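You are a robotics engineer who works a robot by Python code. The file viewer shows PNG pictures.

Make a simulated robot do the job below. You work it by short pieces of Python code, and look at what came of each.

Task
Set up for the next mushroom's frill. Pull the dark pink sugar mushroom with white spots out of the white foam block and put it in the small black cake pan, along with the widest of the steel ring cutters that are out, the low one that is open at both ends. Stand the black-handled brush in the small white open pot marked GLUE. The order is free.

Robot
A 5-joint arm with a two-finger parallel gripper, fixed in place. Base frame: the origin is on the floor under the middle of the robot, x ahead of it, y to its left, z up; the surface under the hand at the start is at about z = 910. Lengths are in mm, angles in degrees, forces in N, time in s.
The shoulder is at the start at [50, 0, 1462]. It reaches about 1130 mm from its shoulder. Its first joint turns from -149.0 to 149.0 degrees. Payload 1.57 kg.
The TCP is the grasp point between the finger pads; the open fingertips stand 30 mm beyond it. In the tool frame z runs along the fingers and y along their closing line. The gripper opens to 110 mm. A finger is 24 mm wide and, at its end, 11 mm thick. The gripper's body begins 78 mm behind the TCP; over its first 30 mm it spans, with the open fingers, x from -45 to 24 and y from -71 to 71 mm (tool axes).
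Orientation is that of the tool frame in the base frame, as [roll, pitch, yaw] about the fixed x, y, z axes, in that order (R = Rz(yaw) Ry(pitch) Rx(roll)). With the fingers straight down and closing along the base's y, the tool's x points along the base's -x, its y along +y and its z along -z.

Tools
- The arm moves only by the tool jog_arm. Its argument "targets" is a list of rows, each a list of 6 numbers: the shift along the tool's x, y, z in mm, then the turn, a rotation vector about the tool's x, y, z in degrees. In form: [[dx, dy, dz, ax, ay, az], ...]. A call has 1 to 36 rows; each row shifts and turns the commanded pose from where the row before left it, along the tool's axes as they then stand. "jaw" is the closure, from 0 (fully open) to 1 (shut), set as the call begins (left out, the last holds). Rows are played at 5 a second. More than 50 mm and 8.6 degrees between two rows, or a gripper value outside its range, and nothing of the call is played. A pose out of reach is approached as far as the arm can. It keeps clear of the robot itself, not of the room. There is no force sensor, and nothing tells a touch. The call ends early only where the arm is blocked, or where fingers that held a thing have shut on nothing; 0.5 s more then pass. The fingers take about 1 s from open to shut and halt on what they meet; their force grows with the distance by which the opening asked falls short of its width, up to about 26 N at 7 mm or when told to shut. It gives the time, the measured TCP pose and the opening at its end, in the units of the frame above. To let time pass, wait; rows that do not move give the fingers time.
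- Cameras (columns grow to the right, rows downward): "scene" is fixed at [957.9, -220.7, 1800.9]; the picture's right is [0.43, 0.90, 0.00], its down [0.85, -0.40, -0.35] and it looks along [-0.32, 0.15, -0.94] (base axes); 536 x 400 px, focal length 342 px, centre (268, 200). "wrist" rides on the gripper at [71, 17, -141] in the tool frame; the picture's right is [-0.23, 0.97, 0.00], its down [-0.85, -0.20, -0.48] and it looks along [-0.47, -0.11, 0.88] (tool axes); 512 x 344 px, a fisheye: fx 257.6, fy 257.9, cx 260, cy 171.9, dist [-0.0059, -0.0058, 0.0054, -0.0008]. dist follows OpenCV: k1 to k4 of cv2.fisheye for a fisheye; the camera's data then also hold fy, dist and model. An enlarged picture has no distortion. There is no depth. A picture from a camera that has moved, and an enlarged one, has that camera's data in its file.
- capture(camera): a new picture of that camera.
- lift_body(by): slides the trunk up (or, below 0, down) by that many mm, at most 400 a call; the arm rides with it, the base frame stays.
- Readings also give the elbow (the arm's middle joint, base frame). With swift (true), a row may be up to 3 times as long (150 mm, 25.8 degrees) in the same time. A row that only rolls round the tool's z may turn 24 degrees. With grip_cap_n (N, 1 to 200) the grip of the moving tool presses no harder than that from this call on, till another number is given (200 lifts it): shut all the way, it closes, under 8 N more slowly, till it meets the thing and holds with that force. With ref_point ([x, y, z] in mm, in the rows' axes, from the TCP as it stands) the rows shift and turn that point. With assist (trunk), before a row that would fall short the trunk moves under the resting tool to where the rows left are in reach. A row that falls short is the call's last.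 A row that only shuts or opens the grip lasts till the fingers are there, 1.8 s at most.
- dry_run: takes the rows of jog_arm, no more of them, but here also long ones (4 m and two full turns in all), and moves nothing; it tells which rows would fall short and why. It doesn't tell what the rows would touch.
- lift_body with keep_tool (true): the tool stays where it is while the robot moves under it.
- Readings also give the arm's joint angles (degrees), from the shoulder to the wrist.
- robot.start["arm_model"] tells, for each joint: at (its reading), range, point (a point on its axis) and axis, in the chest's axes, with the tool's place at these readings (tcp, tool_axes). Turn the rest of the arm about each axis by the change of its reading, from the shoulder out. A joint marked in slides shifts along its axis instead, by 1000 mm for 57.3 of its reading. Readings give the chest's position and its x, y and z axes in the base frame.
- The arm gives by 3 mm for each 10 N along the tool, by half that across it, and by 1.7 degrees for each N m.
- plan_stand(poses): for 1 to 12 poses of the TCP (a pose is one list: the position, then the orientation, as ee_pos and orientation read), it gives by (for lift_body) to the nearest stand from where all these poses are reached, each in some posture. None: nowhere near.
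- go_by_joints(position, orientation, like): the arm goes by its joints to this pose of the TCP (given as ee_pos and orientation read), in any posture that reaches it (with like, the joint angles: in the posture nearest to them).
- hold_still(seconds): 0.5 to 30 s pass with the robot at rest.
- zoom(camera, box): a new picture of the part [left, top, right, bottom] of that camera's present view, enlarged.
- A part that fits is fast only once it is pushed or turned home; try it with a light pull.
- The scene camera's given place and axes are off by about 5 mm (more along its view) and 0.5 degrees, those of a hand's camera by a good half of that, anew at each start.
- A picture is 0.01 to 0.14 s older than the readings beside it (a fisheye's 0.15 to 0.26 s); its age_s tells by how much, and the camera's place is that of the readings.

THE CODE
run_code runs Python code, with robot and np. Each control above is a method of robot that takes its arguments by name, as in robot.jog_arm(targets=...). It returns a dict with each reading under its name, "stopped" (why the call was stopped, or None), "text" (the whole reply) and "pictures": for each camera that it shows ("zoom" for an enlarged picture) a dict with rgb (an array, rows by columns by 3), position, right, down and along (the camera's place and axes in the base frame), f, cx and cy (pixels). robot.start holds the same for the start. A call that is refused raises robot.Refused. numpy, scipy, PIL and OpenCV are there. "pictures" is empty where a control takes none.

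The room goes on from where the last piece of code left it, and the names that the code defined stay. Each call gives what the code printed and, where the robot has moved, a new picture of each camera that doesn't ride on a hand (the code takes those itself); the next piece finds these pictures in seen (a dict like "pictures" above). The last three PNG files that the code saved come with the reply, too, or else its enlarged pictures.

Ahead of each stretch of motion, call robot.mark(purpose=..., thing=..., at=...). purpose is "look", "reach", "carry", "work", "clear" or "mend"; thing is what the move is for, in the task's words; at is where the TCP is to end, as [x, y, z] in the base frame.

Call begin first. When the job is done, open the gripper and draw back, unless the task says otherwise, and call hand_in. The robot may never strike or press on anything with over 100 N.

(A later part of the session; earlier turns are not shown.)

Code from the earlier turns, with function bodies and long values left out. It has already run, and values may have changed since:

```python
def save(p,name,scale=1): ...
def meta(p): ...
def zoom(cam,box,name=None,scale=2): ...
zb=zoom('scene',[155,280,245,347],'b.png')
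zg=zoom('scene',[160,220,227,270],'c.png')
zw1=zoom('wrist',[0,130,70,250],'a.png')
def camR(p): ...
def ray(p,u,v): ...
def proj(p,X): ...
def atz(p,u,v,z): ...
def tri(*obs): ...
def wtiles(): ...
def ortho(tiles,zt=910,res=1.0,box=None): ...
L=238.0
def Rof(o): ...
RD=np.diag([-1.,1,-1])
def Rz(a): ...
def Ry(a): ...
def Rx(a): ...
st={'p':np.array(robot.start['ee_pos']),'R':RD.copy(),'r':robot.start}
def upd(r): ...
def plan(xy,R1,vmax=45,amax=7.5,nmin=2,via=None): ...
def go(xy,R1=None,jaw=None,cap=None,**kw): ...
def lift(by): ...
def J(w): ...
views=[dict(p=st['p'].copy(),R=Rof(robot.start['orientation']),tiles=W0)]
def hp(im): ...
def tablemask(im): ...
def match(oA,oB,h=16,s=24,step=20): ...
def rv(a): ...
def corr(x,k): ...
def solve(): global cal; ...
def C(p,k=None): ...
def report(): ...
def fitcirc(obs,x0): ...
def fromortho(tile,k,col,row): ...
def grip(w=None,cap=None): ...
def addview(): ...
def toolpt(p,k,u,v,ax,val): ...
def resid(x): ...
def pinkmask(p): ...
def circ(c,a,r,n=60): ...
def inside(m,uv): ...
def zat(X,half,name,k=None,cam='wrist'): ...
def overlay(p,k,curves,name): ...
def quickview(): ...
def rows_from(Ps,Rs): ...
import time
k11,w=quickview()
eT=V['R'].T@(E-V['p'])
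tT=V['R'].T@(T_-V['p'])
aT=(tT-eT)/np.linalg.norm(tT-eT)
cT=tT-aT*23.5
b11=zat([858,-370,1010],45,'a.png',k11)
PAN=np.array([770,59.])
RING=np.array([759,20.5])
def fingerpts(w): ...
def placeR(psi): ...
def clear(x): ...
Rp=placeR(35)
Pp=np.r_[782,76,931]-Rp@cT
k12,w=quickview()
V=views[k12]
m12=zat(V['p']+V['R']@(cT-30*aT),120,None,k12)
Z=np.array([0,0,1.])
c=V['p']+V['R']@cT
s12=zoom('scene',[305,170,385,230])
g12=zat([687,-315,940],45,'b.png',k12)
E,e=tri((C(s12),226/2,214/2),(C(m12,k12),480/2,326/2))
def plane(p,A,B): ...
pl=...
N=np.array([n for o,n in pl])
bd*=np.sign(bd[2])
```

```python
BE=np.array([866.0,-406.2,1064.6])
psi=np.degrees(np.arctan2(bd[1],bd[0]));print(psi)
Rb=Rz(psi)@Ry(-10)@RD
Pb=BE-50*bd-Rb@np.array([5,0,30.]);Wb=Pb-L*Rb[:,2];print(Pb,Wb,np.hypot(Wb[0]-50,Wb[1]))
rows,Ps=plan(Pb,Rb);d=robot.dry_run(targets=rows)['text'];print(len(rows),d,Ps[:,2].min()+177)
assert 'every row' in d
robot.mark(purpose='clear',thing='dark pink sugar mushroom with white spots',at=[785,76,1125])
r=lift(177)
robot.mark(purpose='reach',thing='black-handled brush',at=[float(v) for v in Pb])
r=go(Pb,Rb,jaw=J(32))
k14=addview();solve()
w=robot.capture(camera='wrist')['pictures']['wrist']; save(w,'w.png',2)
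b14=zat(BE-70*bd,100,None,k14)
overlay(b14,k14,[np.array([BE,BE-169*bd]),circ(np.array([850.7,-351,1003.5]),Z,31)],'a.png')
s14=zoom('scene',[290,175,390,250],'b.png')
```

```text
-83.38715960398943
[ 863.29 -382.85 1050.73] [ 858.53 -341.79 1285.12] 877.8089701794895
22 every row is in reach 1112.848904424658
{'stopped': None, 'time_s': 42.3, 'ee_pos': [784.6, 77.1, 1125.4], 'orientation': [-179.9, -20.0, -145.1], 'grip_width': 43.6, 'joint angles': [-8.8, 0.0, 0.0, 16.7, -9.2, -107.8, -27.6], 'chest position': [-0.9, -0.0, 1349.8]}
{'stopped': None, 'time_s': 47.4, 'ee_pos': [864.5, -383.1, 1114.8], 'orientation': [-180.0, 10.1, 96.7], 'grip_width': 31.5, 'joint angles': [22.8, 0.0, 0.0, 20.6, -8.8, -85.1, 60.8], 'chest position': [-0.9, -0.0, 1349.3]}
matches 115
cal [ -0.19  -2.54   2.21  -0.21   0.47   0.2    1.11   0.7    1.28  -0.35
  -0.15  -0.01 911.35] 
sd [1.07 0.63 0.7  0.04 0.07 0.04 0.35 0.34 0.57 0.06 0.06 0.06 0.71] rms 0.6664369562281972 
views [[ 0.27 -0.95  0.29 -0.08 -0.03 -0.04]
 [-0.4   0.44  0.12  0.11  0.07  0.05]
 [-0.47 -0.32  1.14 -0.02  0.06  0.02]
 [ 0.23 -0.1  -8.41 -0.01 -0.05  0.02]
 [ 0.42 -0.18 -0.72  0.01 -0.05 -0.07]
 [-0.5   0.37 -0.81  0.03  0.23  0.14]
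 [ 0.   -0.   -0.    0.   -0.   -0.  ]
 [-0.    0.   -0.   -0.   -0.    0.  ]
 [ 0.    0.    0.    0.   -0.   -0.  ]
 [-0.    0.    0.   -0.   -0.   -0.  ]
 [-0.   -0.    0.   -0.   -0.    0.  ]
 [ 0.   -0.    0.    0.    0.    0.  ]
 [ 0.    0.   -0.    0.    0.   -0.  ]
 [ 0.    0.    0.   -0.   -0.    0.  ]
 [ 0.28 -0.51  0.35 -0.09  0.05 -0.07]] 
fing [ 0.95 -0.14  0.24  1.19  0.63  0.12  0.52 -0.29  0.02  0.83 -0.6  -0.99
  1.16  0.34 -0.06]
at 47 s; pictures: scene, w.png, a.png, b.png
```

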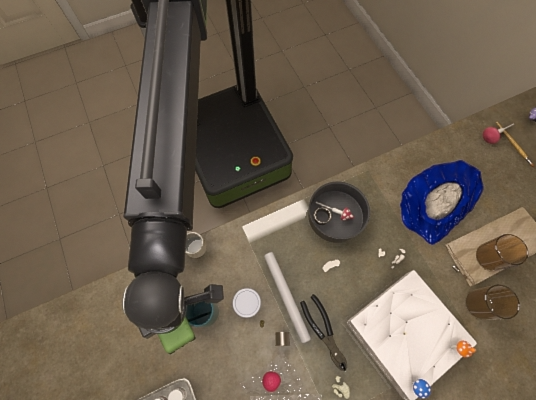

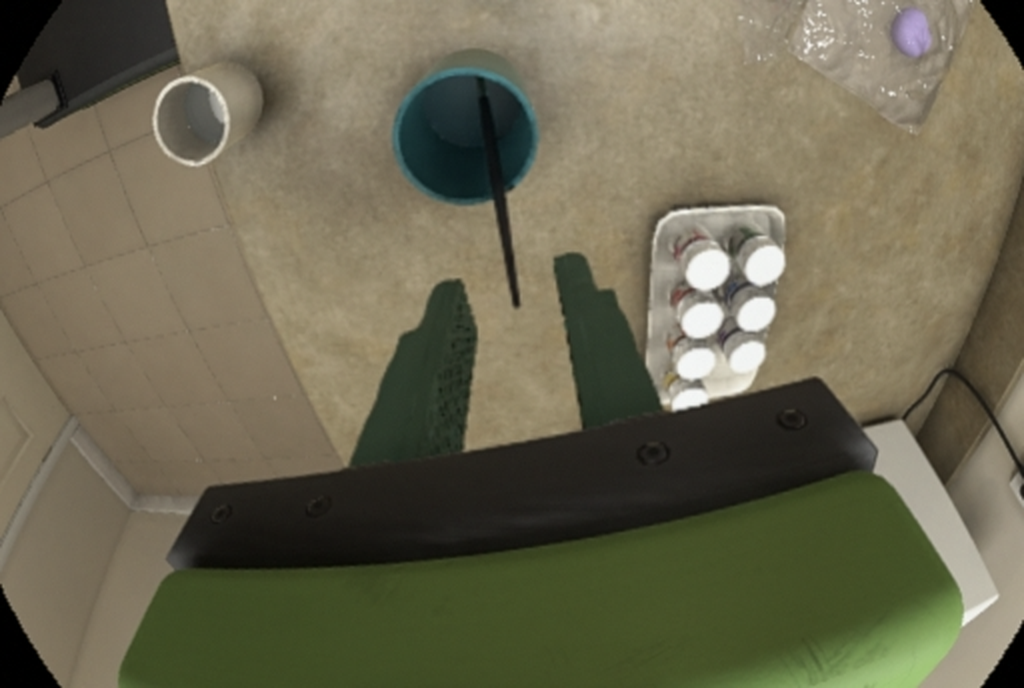

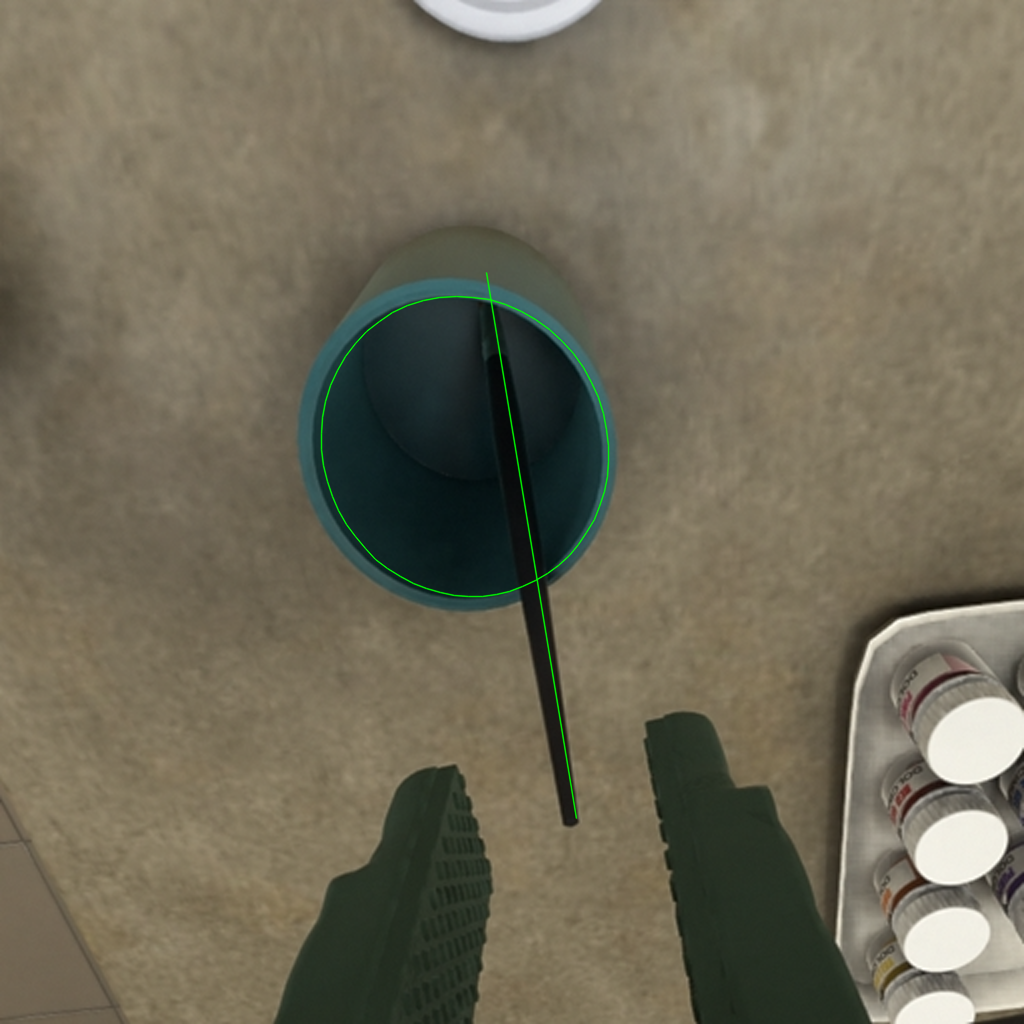

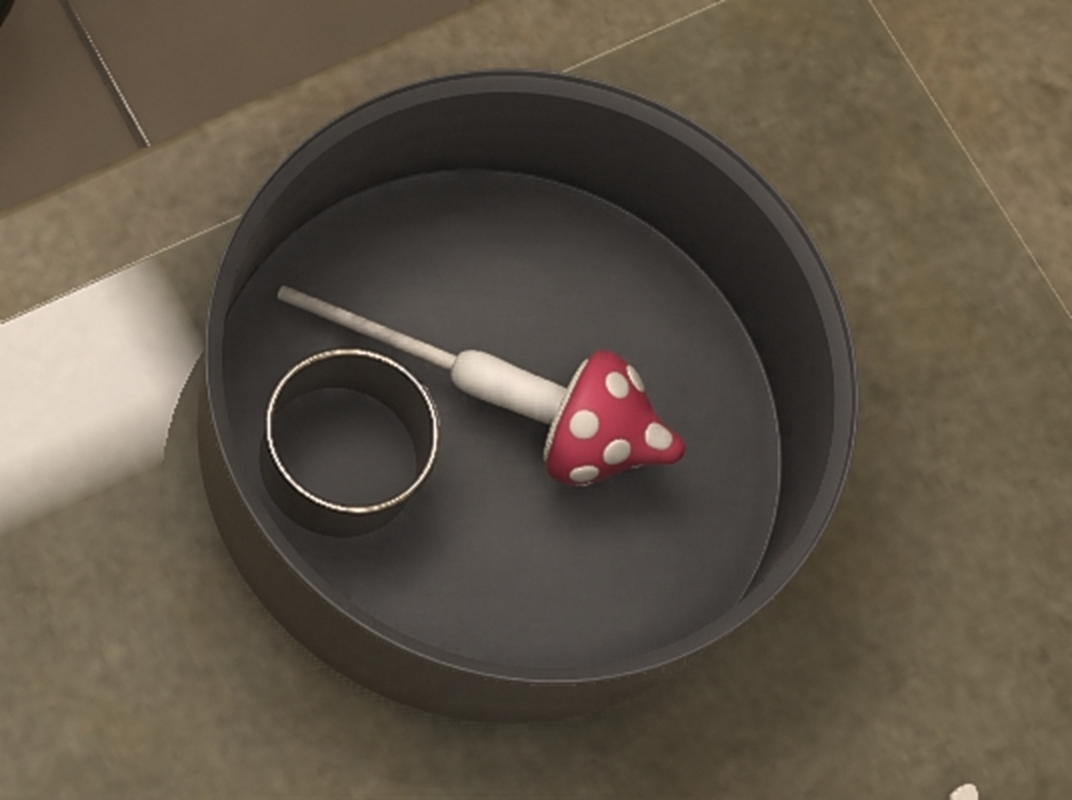

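```python
g14=zat([687,-315,945],40,'b.png',k14)
BE,e=tri((C(zb),171/2,572/2),(C(zw1,0),82/2,935/2),(C(b14,k14),571/2,822/2));print(BE,e)
pl=[plane(C(zb),(171,572),(622,403)),plane(C(zw1,0),(82,935),(447,739)),plane(C(b11,k11),(686,779),(619,574)),plane(C(g12,k12),(0,915),(312,974)),plane(C(b14,k14),(571,822),(497,360))]
N=np.array([n for o,n in pl]);bd=np.linalg.svd(N)[2][-1];bd*=np.sign(bd[2]);print(bd,np.degrees(N@bd),np.degrees(np.arccos(bd[2])))
print('ferrule',tri((C(zb),620/2,403/2),(C(b14,k14),497/2,360/2)))
r=lift(-63)
r=grip()
k15,w=quickview()
b15=zat(BE-50*bd,100,None,k15)
overlay(b15,k15,[np.array([BE,BE-169*bd]),circ(np.array([850,-351,1003.5]),Z,31)],'a.png')
```

```text
[ 864.73 -405.86 1066.2 ] [0.3, 0.3, 0.0]
[ 0.05 -0.46  0.89] [ 0.05  1.32  0.11 -1.52  0.04] 27.640666233175583
ferrule (array([ 857.76, -343.66,  945.23]), [0.1, 0.1])
{'stopped': None, 'time_s': 48.6, 'ee_pos': [864.8, -382.7, 1051.0], 'orientation': [-180.0, 10.1, 96.7], 'grip_width': 31.5, 'joint angles': [22.9, 0.0, 0.0, 20.6, -8.9, -85.0, 60.8], 'chest position': [-0.8, -0.1, 1285.1]}
{'stopped': None, 'time_s': 49.4, 'ee_pos': [864.7, -382.7, 1051.1], 'orientation': [-180.0, 10.1, 96.7], 'grip_width': 5.3, 'joint angles': [22.9, 0.0, 0.0, 20.6, -8.8, -85.0, 60.8], 'chest position': [-0.8, -0.1, 1285.2]}
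at 49 s; pictures: scene, b.png, w.png, a.png
```

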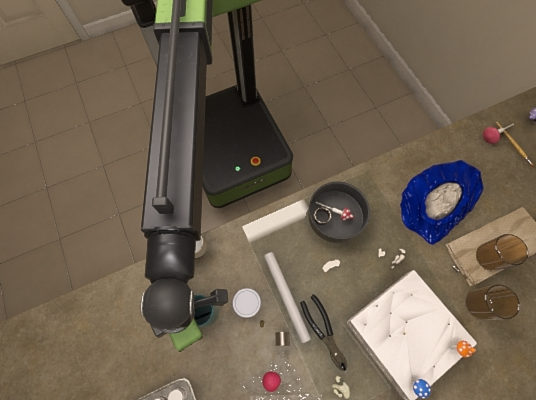

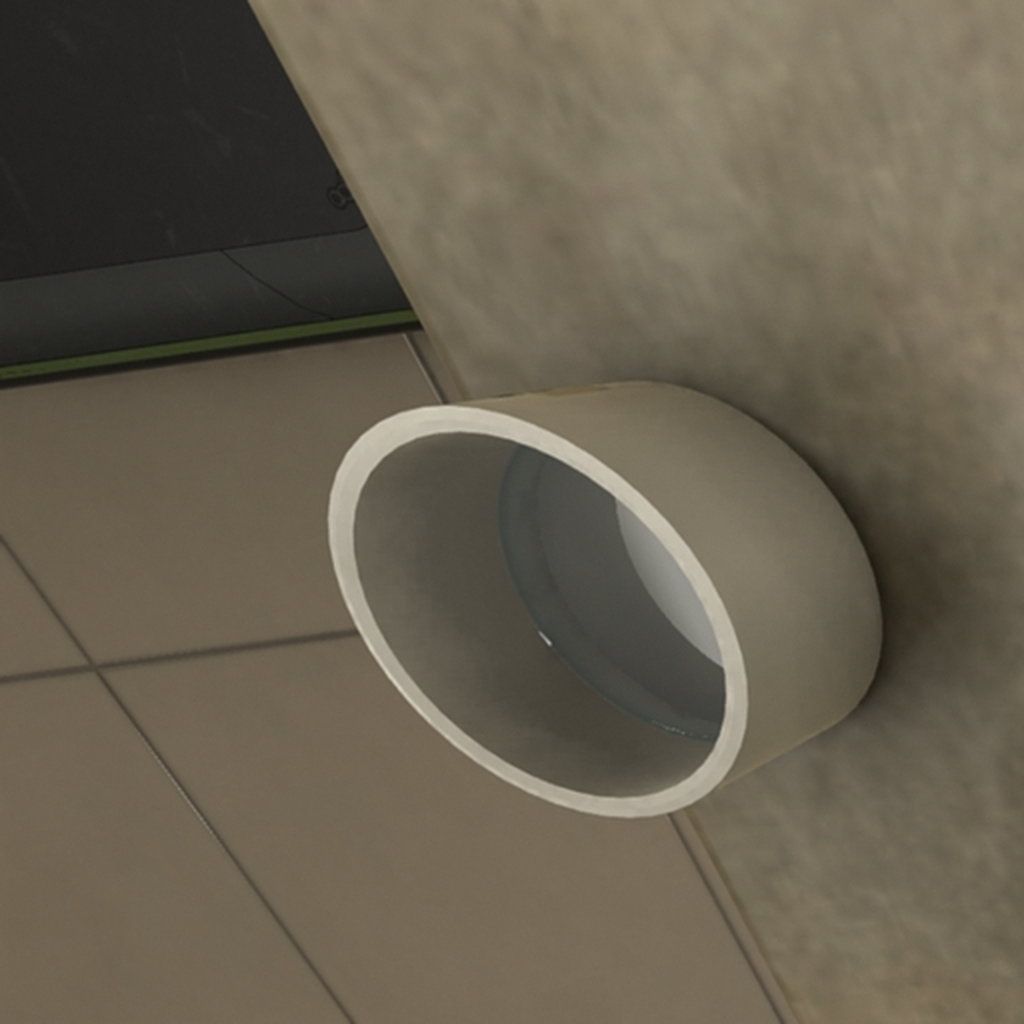

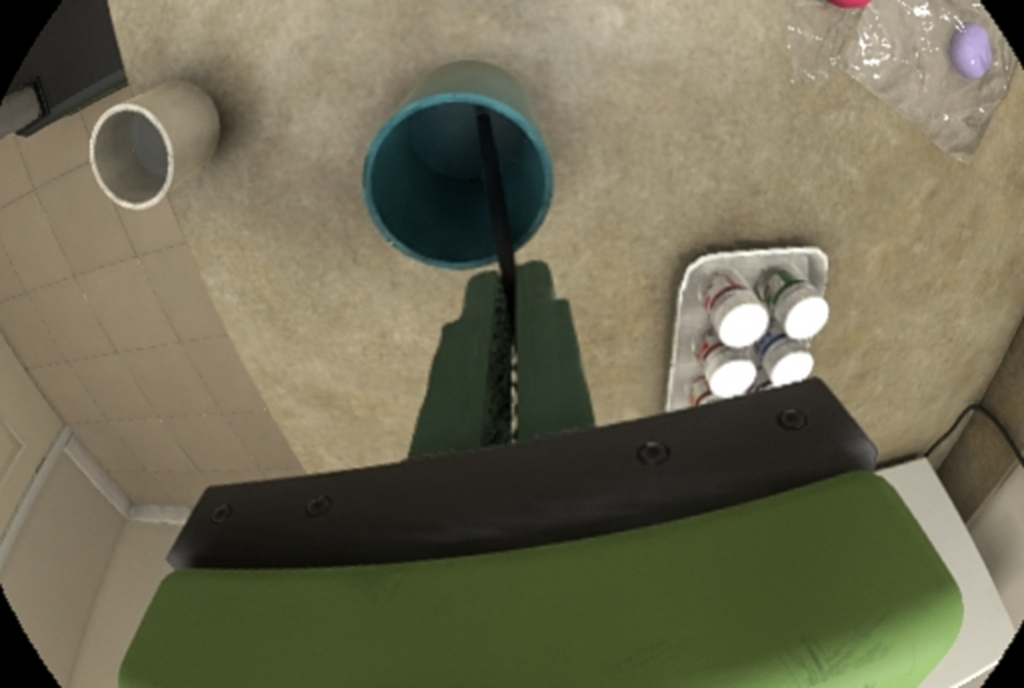

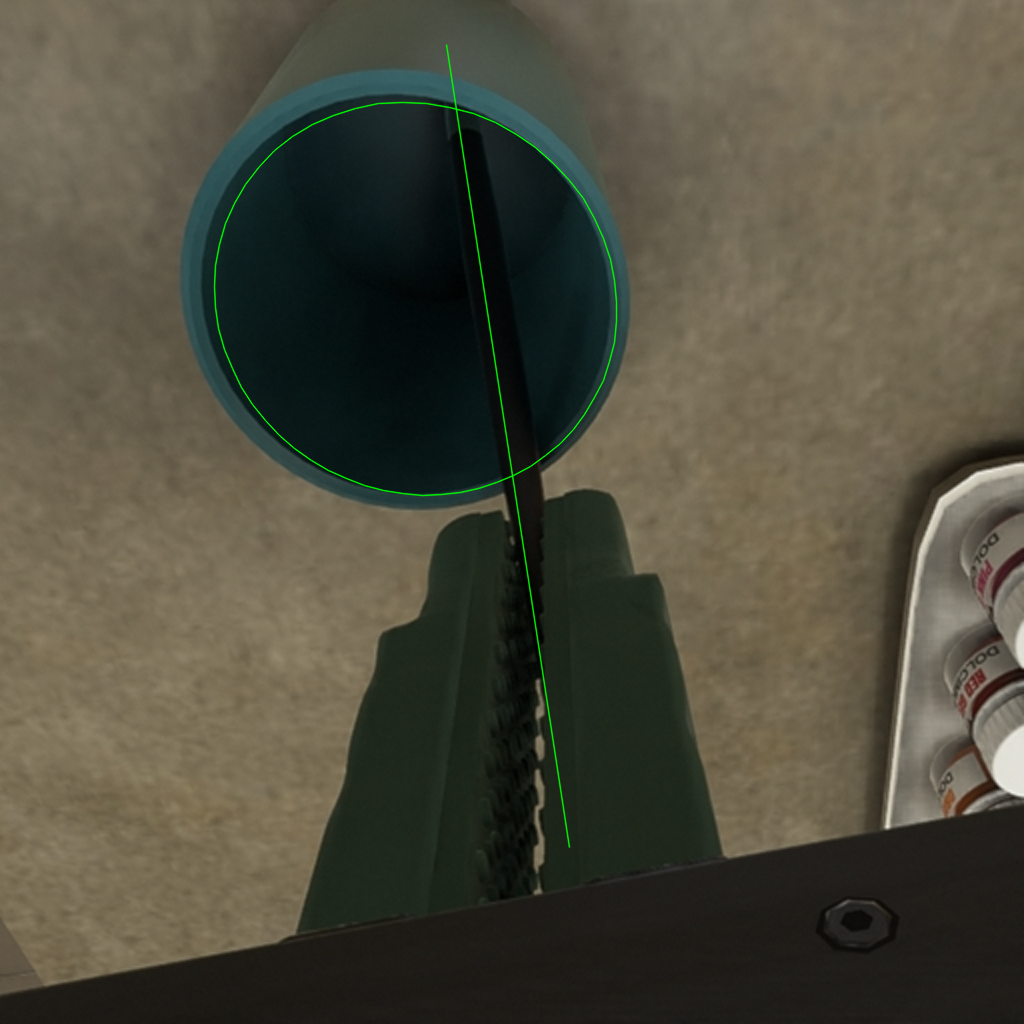

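```python
V=views[k15];bT=V['R'].T@bd;beT=V['R'].T@(BE-V['p']);print(bT,beT,beT-169*bT)
G,e=tri((C(zg),511/2,367/2),(C(zw1,0),197/2,304/2),(C(g14,k14),538/2,611/2));print('glue',G,e)
obs=[(C(zg),u/2,v/2) for u,v in ((331,382),(691,352),(525,192),(497,542))]+[(C(g14,k14),u/2,v/2) for u,v in ((328,520),(445,405),(748,695),(630,818),(430,722),(640,497))]+[(C(zw1,0),u/2,v/2) for u,v in ((94,262),(140,232),(299,346),(252,378))]
gl,e=fitcirc(obs,[686,-314,964,28]);print(gl,e)
robot.mark(purpose='carry',thing='black-handled brush',at=[692,-375,1045])
r=lift(115)
k16,w=quickview();V=views[k16]
b16=zat(V['p']+V['R']@(beT-120*bT),75,None,k16)
overlay(b16,k16,[np.array([beT,beT-169*bT])@V['R'].T+V['p']],'a.png')
s16=zoom('scene',[155,280,245,347],'b.png')
```

```text
[-0.61 -0.   -0.79] [-25.29  -2.67 -10.83] [ 78.15  -2.37 122.81]
glue [ 686.15 -312.52  965.87] [1.2, 0.9, 1.3]
[ 686.52 -313.4   966.19   28.01] 0.4563117542089117
{'stopped': None, 'time_s': 51.2, 'ee_pos': [865.3, -382.5, 1167.5], 'orientation': [-180.0, 10.1, 96.7], 'grip_width': 5.3, 'joint angles': [22.8, 0.0, 0.0, 20.6, -8.8, -85.0, 60.8], 'chest position': [-1.5, 0.2, 1399.6]}
at 51 s; pictures: scene, w.png, a.png, b.png
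```

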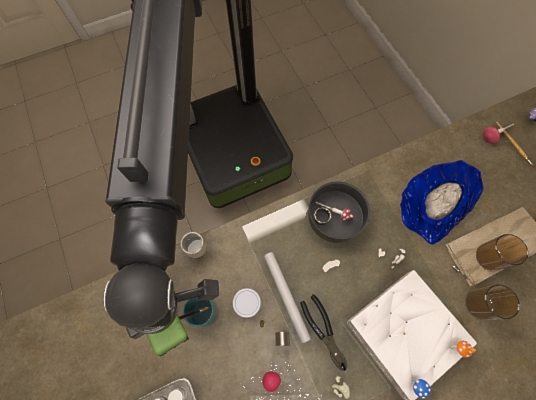

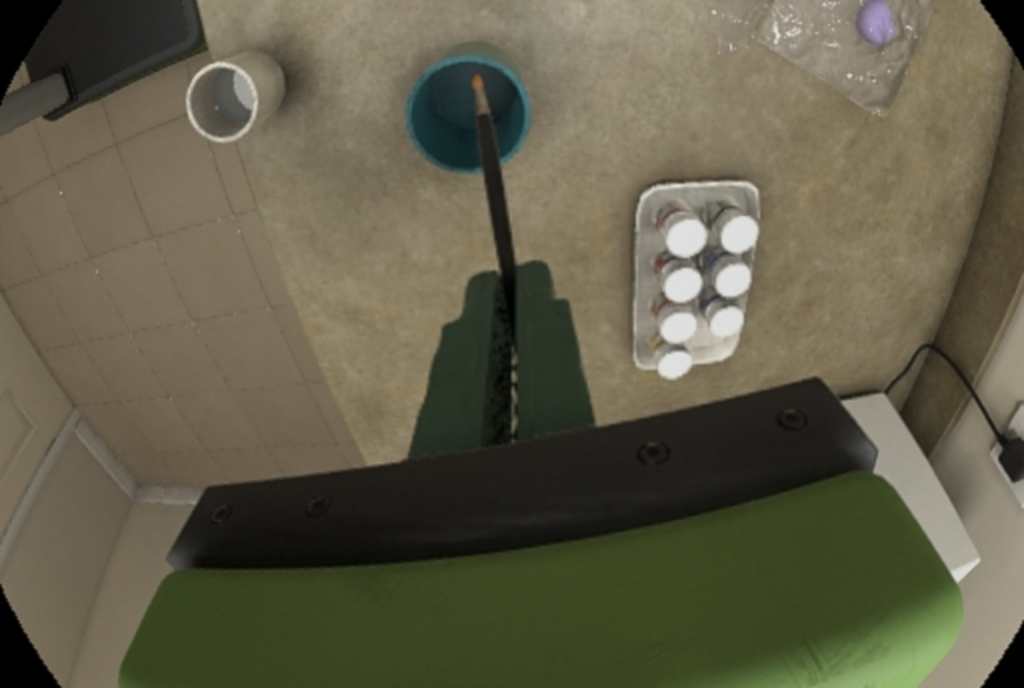

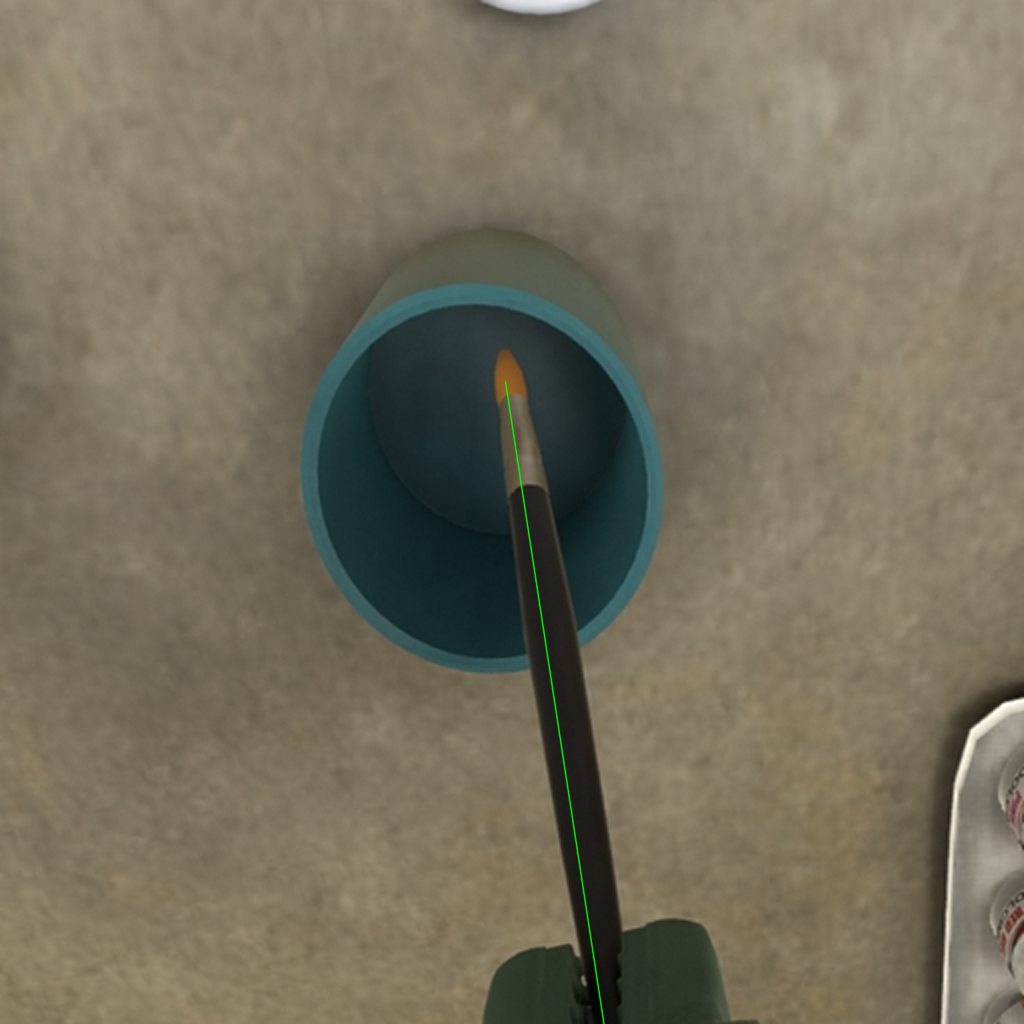

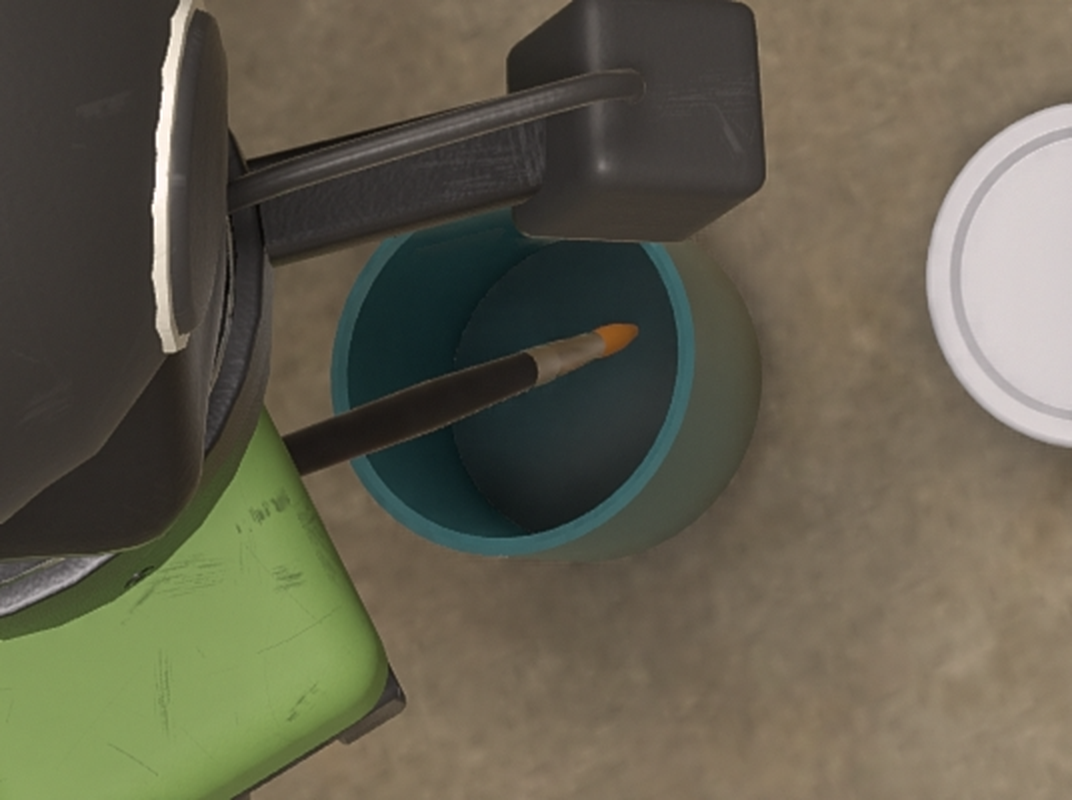

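```python
o,d=ray(C(b16,k16),505/2,349/2);oT=V['R'].T@(o-V['p']);dT=V['R'].T@d
V15=views[k15];o15=V15['p']+V15['R']@oT;d15=V15['R']@dT
for z_ in (910,915,920):
    X=o15+d15*(z_-o15[2])/d15[2];u=(BE-X);print(X,np.linalg.norm(X[:2]-[849.3,-350.5]),np.linalg.norm(u),np.degrees(np.arccos(u[2]/np.linalg.norm(u))))
tipT=oT+dT*(915-o15[2])/d15[2];print(tipT)
hd=np.array([np.cos(np.radians(psi)),np.sin(np.radians(psi))])
Rg=Rz(psi)@Ry(-7)@RD
tipW=np.r_[gl[:2]-19*hd,916]
Pg=tipW-Rg@tipT;print(Pg,tipW)
rows,Ps=plan(Pg,Rg,vmax=32);print('tip z',(Ps[0]+Rb@tipT)[2],(Ps[-1]+Rg@tipT)[2])
robot.mark(purpose='carry',thing='black-handled brush',at=[float(v) for v in Pg])
r=go(Pg,Rg,vmax=32)
k17=addview();solve();V=views[k17]
b17=zat(V['p']+V['R']@tipT,55,None,k17)
cur=[circ(gl[:3],Z,28),circ(V['p']+V['R']@tipT,Z,1.5),circ(np.r_[gl[:2],915],Z,25)]
overlay(b17,k17,cur,'a.png')
s17=zoom('scene',[140,210,220,270]);overlay(s17,None,cur,'b.png')
```

```text
[ 856.33 -324.08  910.  ] 27.337343834064924 176.51161238734602 27.75656392201156
[ 856.58 -323.37  915.  ] 28.089313885971706 172.43021162180122 28.731343060263516
[ 856.83 -322.66  920.  ] 28.841392932287395 168.40173294032584 29.753432565875563
[ 82.81  -1.14 123.49]
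[ 693.2  -361.1  1048.66] [ 684.33 -294.53  916.  ]
tip z 1031.5047019992558 1032.9951776341238
{'stopped': None, 'time_s': 53.2, 'ee_pos': [692.4, -360.6, 1163.2], 'orientation': [179.9, 7.2, 96.7], 'grip_width': 5.3, 'joint angles': [27.4, 0.0, 0.0, 11.5, -6.0, -85.9, 56.0], 'chest position': [0.3, -0.0, 1400.7]}
matches 88
cal [ -1.26  -1.85   2.77  -0.25   0.46   0.09   0.74   1.68   1.55  -0.34
  -0.16   0.09 910.83] 
sd [1.02 0.6  0.67 0.04 0.07 0.04 0.31 0.29 0.56 0.05 0.05 0.06 0.69] rms 0.7019345547276616 
views [[-0.02 -0.73  0.23 -0.09 -0.02 -0.04]
 [-0.15  0.41  0.37  0.1   0.1   0.05]
 [-0.39 -0.34  1.08 -0.03  0.06  0.02]
 [ 0.31 -0.11 -8.41 -0.02 -0.06  0.02]
 [ 0.46 -0.13 -0.73  0.01 -0.05 -0.07]
 [-0.93  0.04 -0.8  -0.05  0.34  0.03]
 [-0.    0.   -0.   -0.    0.    0.  ]
 [ 0.    0.   -0.    0.    0.   -0.  ]
 [-0.    0.    0.   -0.   -0.    0.  ]
 [ 0.    0.   -0.   -0.    0.    0.  ]
 [-0.    0.   -0.    0.    0.   -0.  ]
 [-0.   -0.   -0.   -0.    0.    0.  ]
 [ 0.    0.    0.    0.   -0.    0.  ]
 [-0.    0.    0.    0.   -0.   -0.  ]
 [-1.26 -0.2   0.3  -0.04  0.21 -0.09]
 [ 0.   -0.   -0.   -0.   -0.   -0.  ]
 [-0.   -0.    0.   -0.   -0.   -0.  ]
 [ 2.17 -0.89 -0.41 -0.22 -0.27 -0.01]] 
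fing [ 1.25  0.55  0.58  1.66  1.34  0.33  0.8   0.32  0.41  1.49 -0.84 -1.51
  1.79  0.1  -0.55]
at 53 s; pictures: scene, a.png, b.png
```

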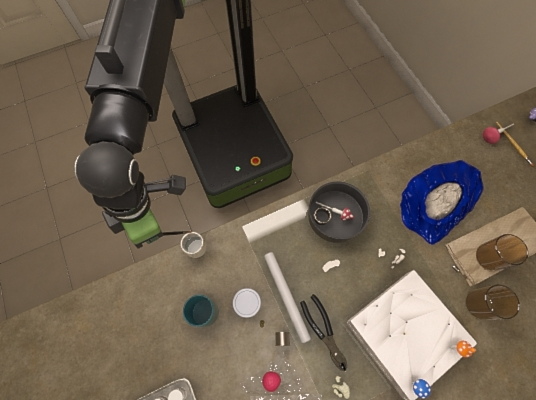

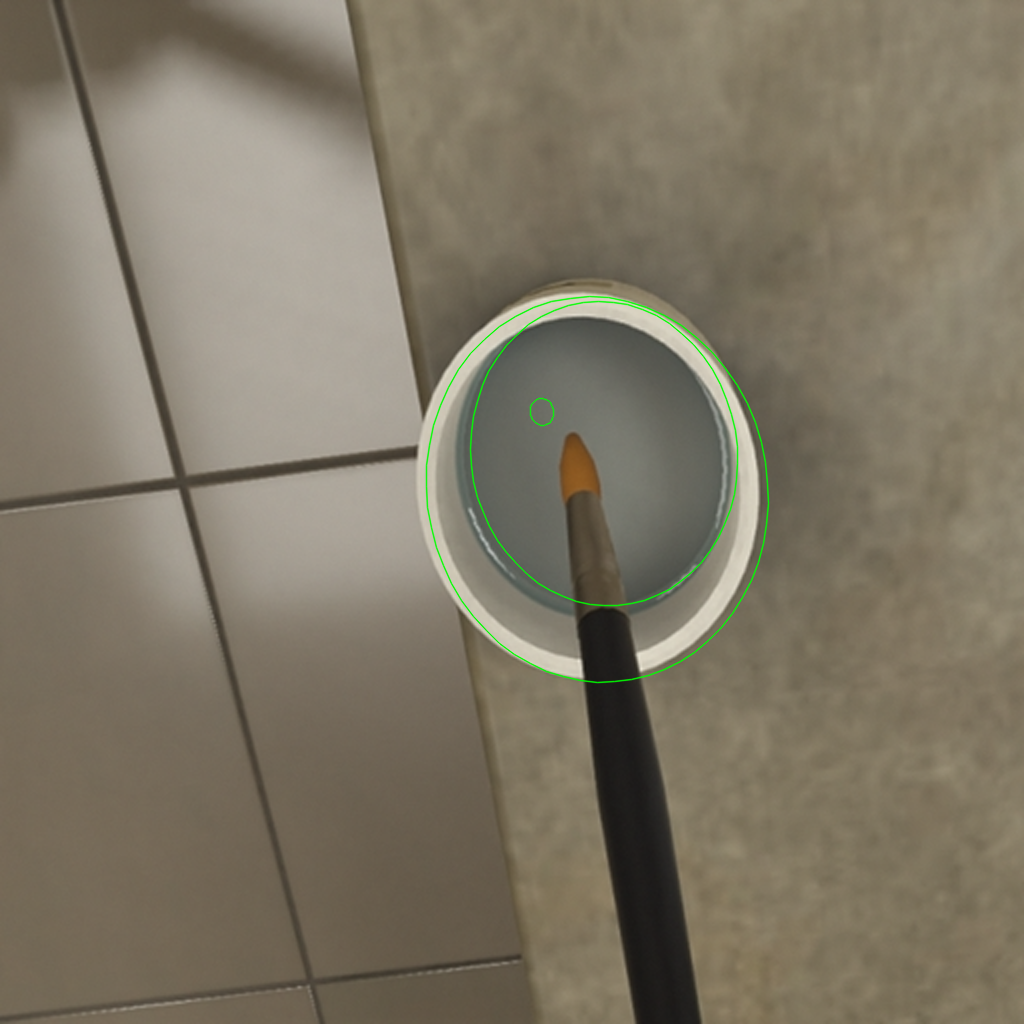

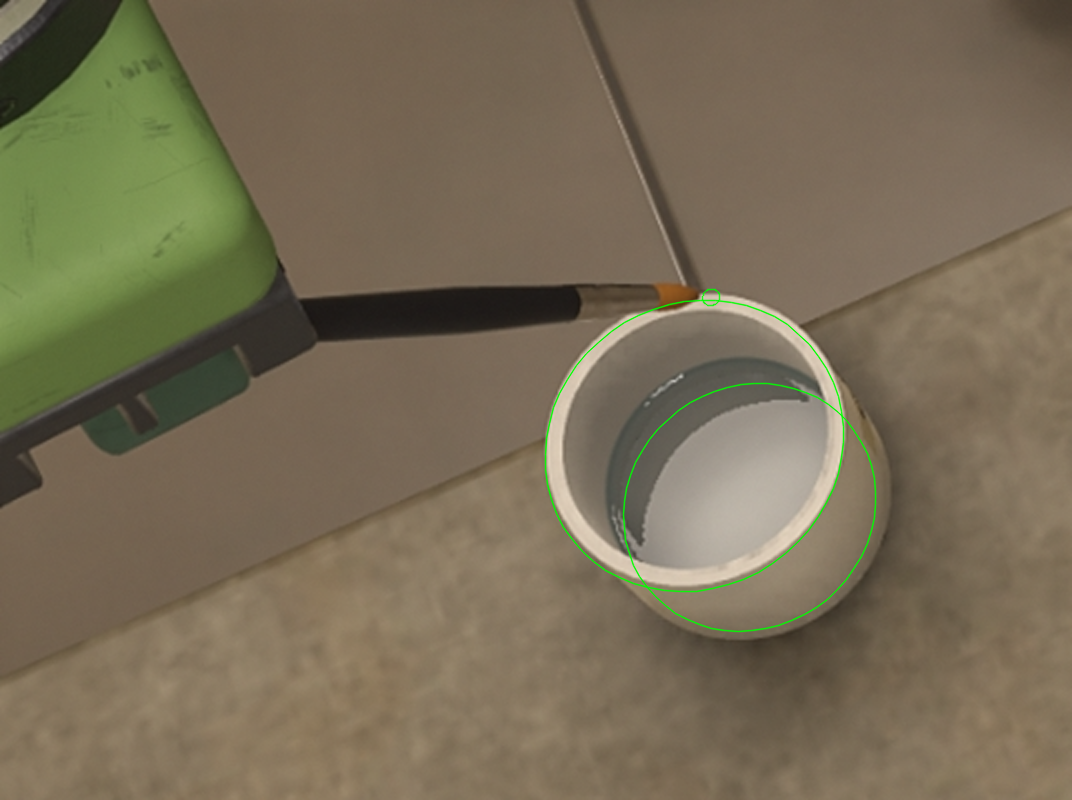

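```python
k18,w=quickview()
tp,e=tri((C(s17),699/2,294/2),(C(b17,k18),572/2,433/2));print('tip',tp,e,'pred',V['p']+V['R']@tipT)
fe,e=tri((C(s17),575/2,302/2),(C(b17,k18),603/2,615/2));print('ferrule',fe,e)
obs=[(C(zg),u/2,v/2) for u,v in ((331,382),(691,352),(525,192),(497,542))]+[(C(g14,k14),u/2,v/2) for u,v in ((328,520),(445,405),(748,695),(630,818))]+[(C(b17,k17),u/2,v/2) for u,v in ((417,475),(759,495),(582,293),(595,679))]
gl,e=fitcirc(obs,[686,-314,964,28]);print(gl,e)
ex=V['p']+V['R']@np.array([7.5,0,30])
for T in (tp,V['p']+V['R']@tipT):
    u=(ex-T)/np.linalg.norm(ex-T);rimpt=T+u*(gl[2]-915)/u[2]
    print('tip off',T[:2]-gl[:2],'rim off',rimpt[:2]-gl[:2],np.degrees(np.arccos(u[2])))
for z_ in (912,915,918): print([round(float(np.linalg.norm(atz(C(zg),u/2,v/2,z_)[:2]-gl[:2])),1) for u,v in ((448,490),(480,385),(560,330),(640,321))])
```

```text
tip [ 684.68 -295.45 1037.22] [0.1, 0.1] pred [ 683.7  -294.48 1030.3 ]
ferrule [ 686.77 -312.13 1064.36] [0.2, 0.2]
[ 685.06 -312.91  965.43   28.1 ] 0.1507075439084069
tip off [-0.37 17.46] rim off [  3.51 -15.09] 33.02258540412275
tip off [-1.35 18.42] rim off [  2.75 -12.4 ] 31.65519750209411
[22.7, 20.0, 19.7, 22.3]
[22.3, 19.0, 18.8, 21.9]
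[21.9, 18.0, 17.9, 21.5]
at 53 s; pictures: w.png
```

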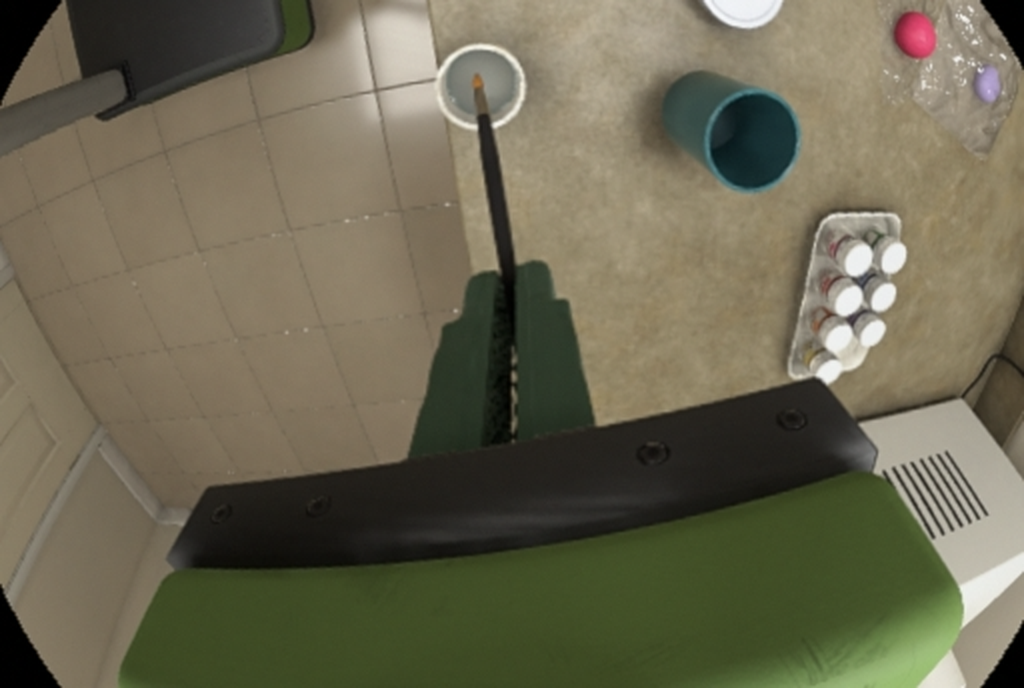

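```python
obs=[(C(zb),u/2,v/2) for u,v in ((347,375),(679,350),(520,190),(505,538))]+[(C(b14,k14),u/2,v/2) for u,v in ((313,440),(602,452),(450,296),(468,597))]
tr,e=fitcirc(obs,[850,-351,1004,31]);print('teal rim',tr,e)
for z_ in (910,914,918,922,926):
    print(z_,[round(float(np.linalg.norm(atz(p,u/2,v/2,z_)[:2]-tr[:2])),1) for p,u,v in [(C(zb),450,395),(C(zb),490,290),(C(zb),610,232),(C(zb),520,525),(C(b14,k14),365,360),(C(b14,k14),470,478),(C(b14,k14),575,400)]],
      [round(float(np.linalg.norm(atz(p,u/2,v/2,z_)[:2]-tr[:2])),1) for p,u,v in [(C(zb),762,380),(C(b14,k14),468,226)]])
print(V['p']+V['R']@np.array([-12,13.6,30]),proj(C(s17),V['p']+V['R']@np.array([-12,13.6,28]))*2,proj(C(s17),V['p']+V['R']@np.array([12,13.6,28]))*2)
```

```text
teal rim [ 848.15 -350.57 1003.87   31.06] 0.11831113510633884
910 [31.8, 31.7, 31.4, 31.0, 30.8, 31.8, 30.9] [33.4, 33.5]
914 [30.9, 30.9, 31.0, 30.7, 30.3, 30.6, 30.5] [33.9, 33.9]
918 [30.1, 30.1, 30.7, 30.4, 29.8, 29.4, 30.1] [34.5, 34.3]
922 [29.2, 29.3, 30.4, 30.1, 29.3, 28.2, 29.7] [35.1, 34.7]
926 [28.4, 28.4, 30.1, 29.8, 28.9, 27.0, 29.3] [35.6, 35.1]
[ 707.79 -374.56 1134.96] [[116.55 465.43]] [[267.15 388.42]]
at 53 s; pictures: none, as the robot has not moved
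```

```python
r=lift(-114)
k19,w=quickview()
b19=zat(np.r_[gl[:2],960],60,'a.png',k19)
s19=zoom('scene',[140,210,220,270],'b.png')
```

```text
{'stopped': None, 'time_s': 54.9, 'ee_pos': [693.9, -363.2, 1050.5], 'orientation': [179.9, 7.2, 96.7], 'grip_width': 5.3, 'joint angles': [27.5, 0.0, 0.0, 11.5, -6.0, -86.0, 55.9], 'chest position': [0.3, 0.3, 1288.1]}
at 55 s; pictures: scene, w.png, a.png, b.png
```

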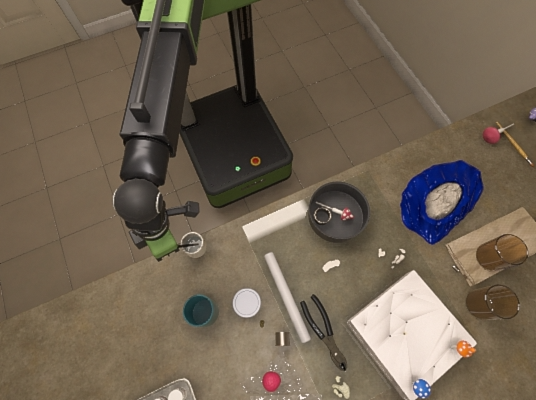

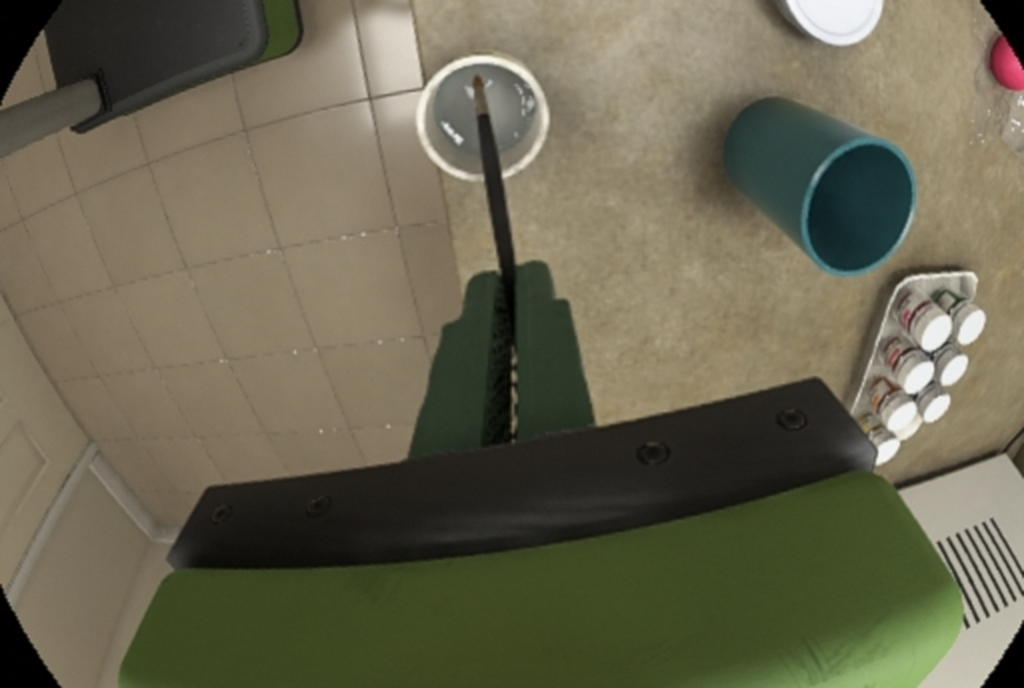

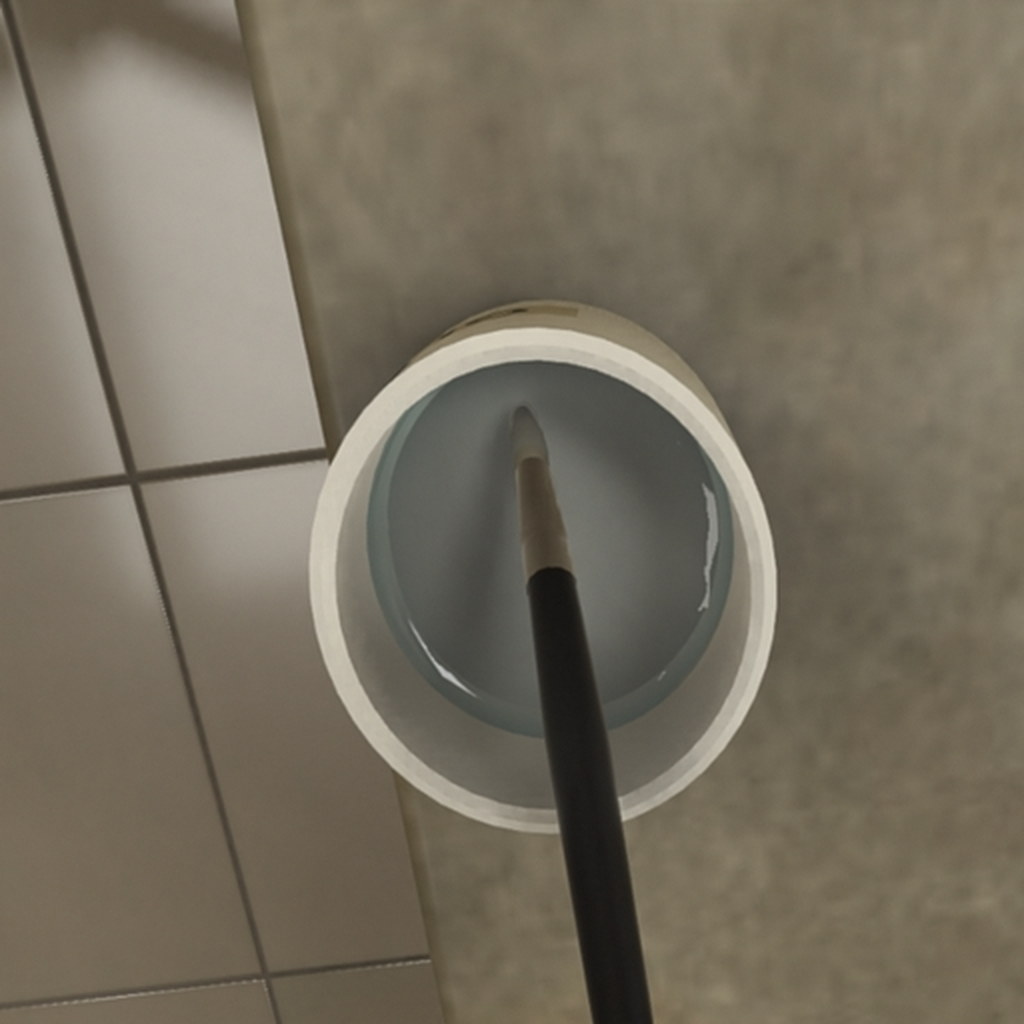

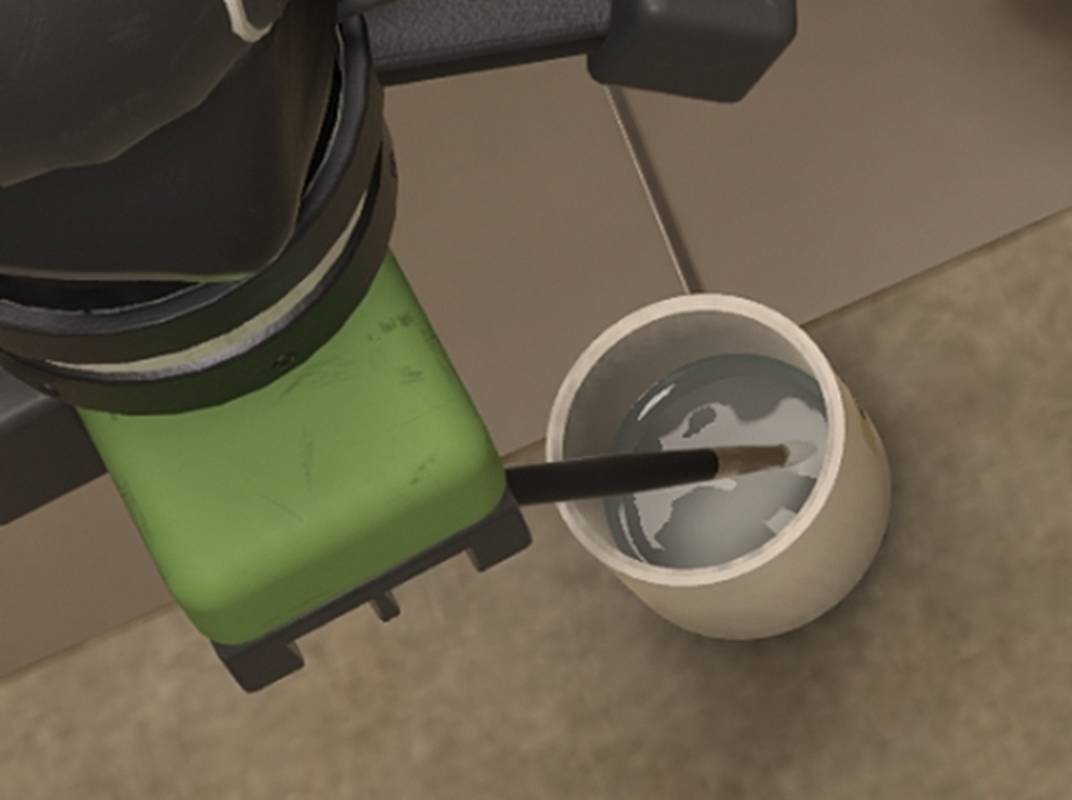

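```python
t_=st['p'][:2]+np.array([-1.5,6.0])
robot.mark(purpose='carry',thing='black-handled brush',at=[float(t_[0]),float(t_[1]),1050])
r=go(t_)
robot.mark(purpose='clear',thing='black-handled brush',at=[float(t_[0]),float(t_[1]),1200])
r=grip(45)
k20,w=quickview()
b20=zat(np.r_[gl[:2]+[4,-30],990],110,'a.png',k20)
s20=zoom('scene',[140,210,220,270],'b.png')
```

```text
{'stopped': None, 'time_s': 55.9, 'ee_pos': [690.6, -356.1, 1050.3], 'orientation': [179.9, 7.2, 96.7], 'grip_width': 5.3, 'joint angles': [27.1, 0.0, 0.0, 11.3, -6.0, -86.0, 56.3], 'chest position': [0.3, 0.3, 1288.5]}
{'stopped': None, 'time_s': 56.6, 'ee_pos': [691.1, -356.3, 1050.3], 'orientation': [179.9, 7.2, 96.7], 'grip_width': 45.2, 'joint angles': [27.1, 0.0, 0.0, 11.3, -6.0, -86.0, 56.3], 'chest position': [0.3, 0.3, 1288.5]}
at 57 s; pictures: scene, w.png, a.png, b.png
```

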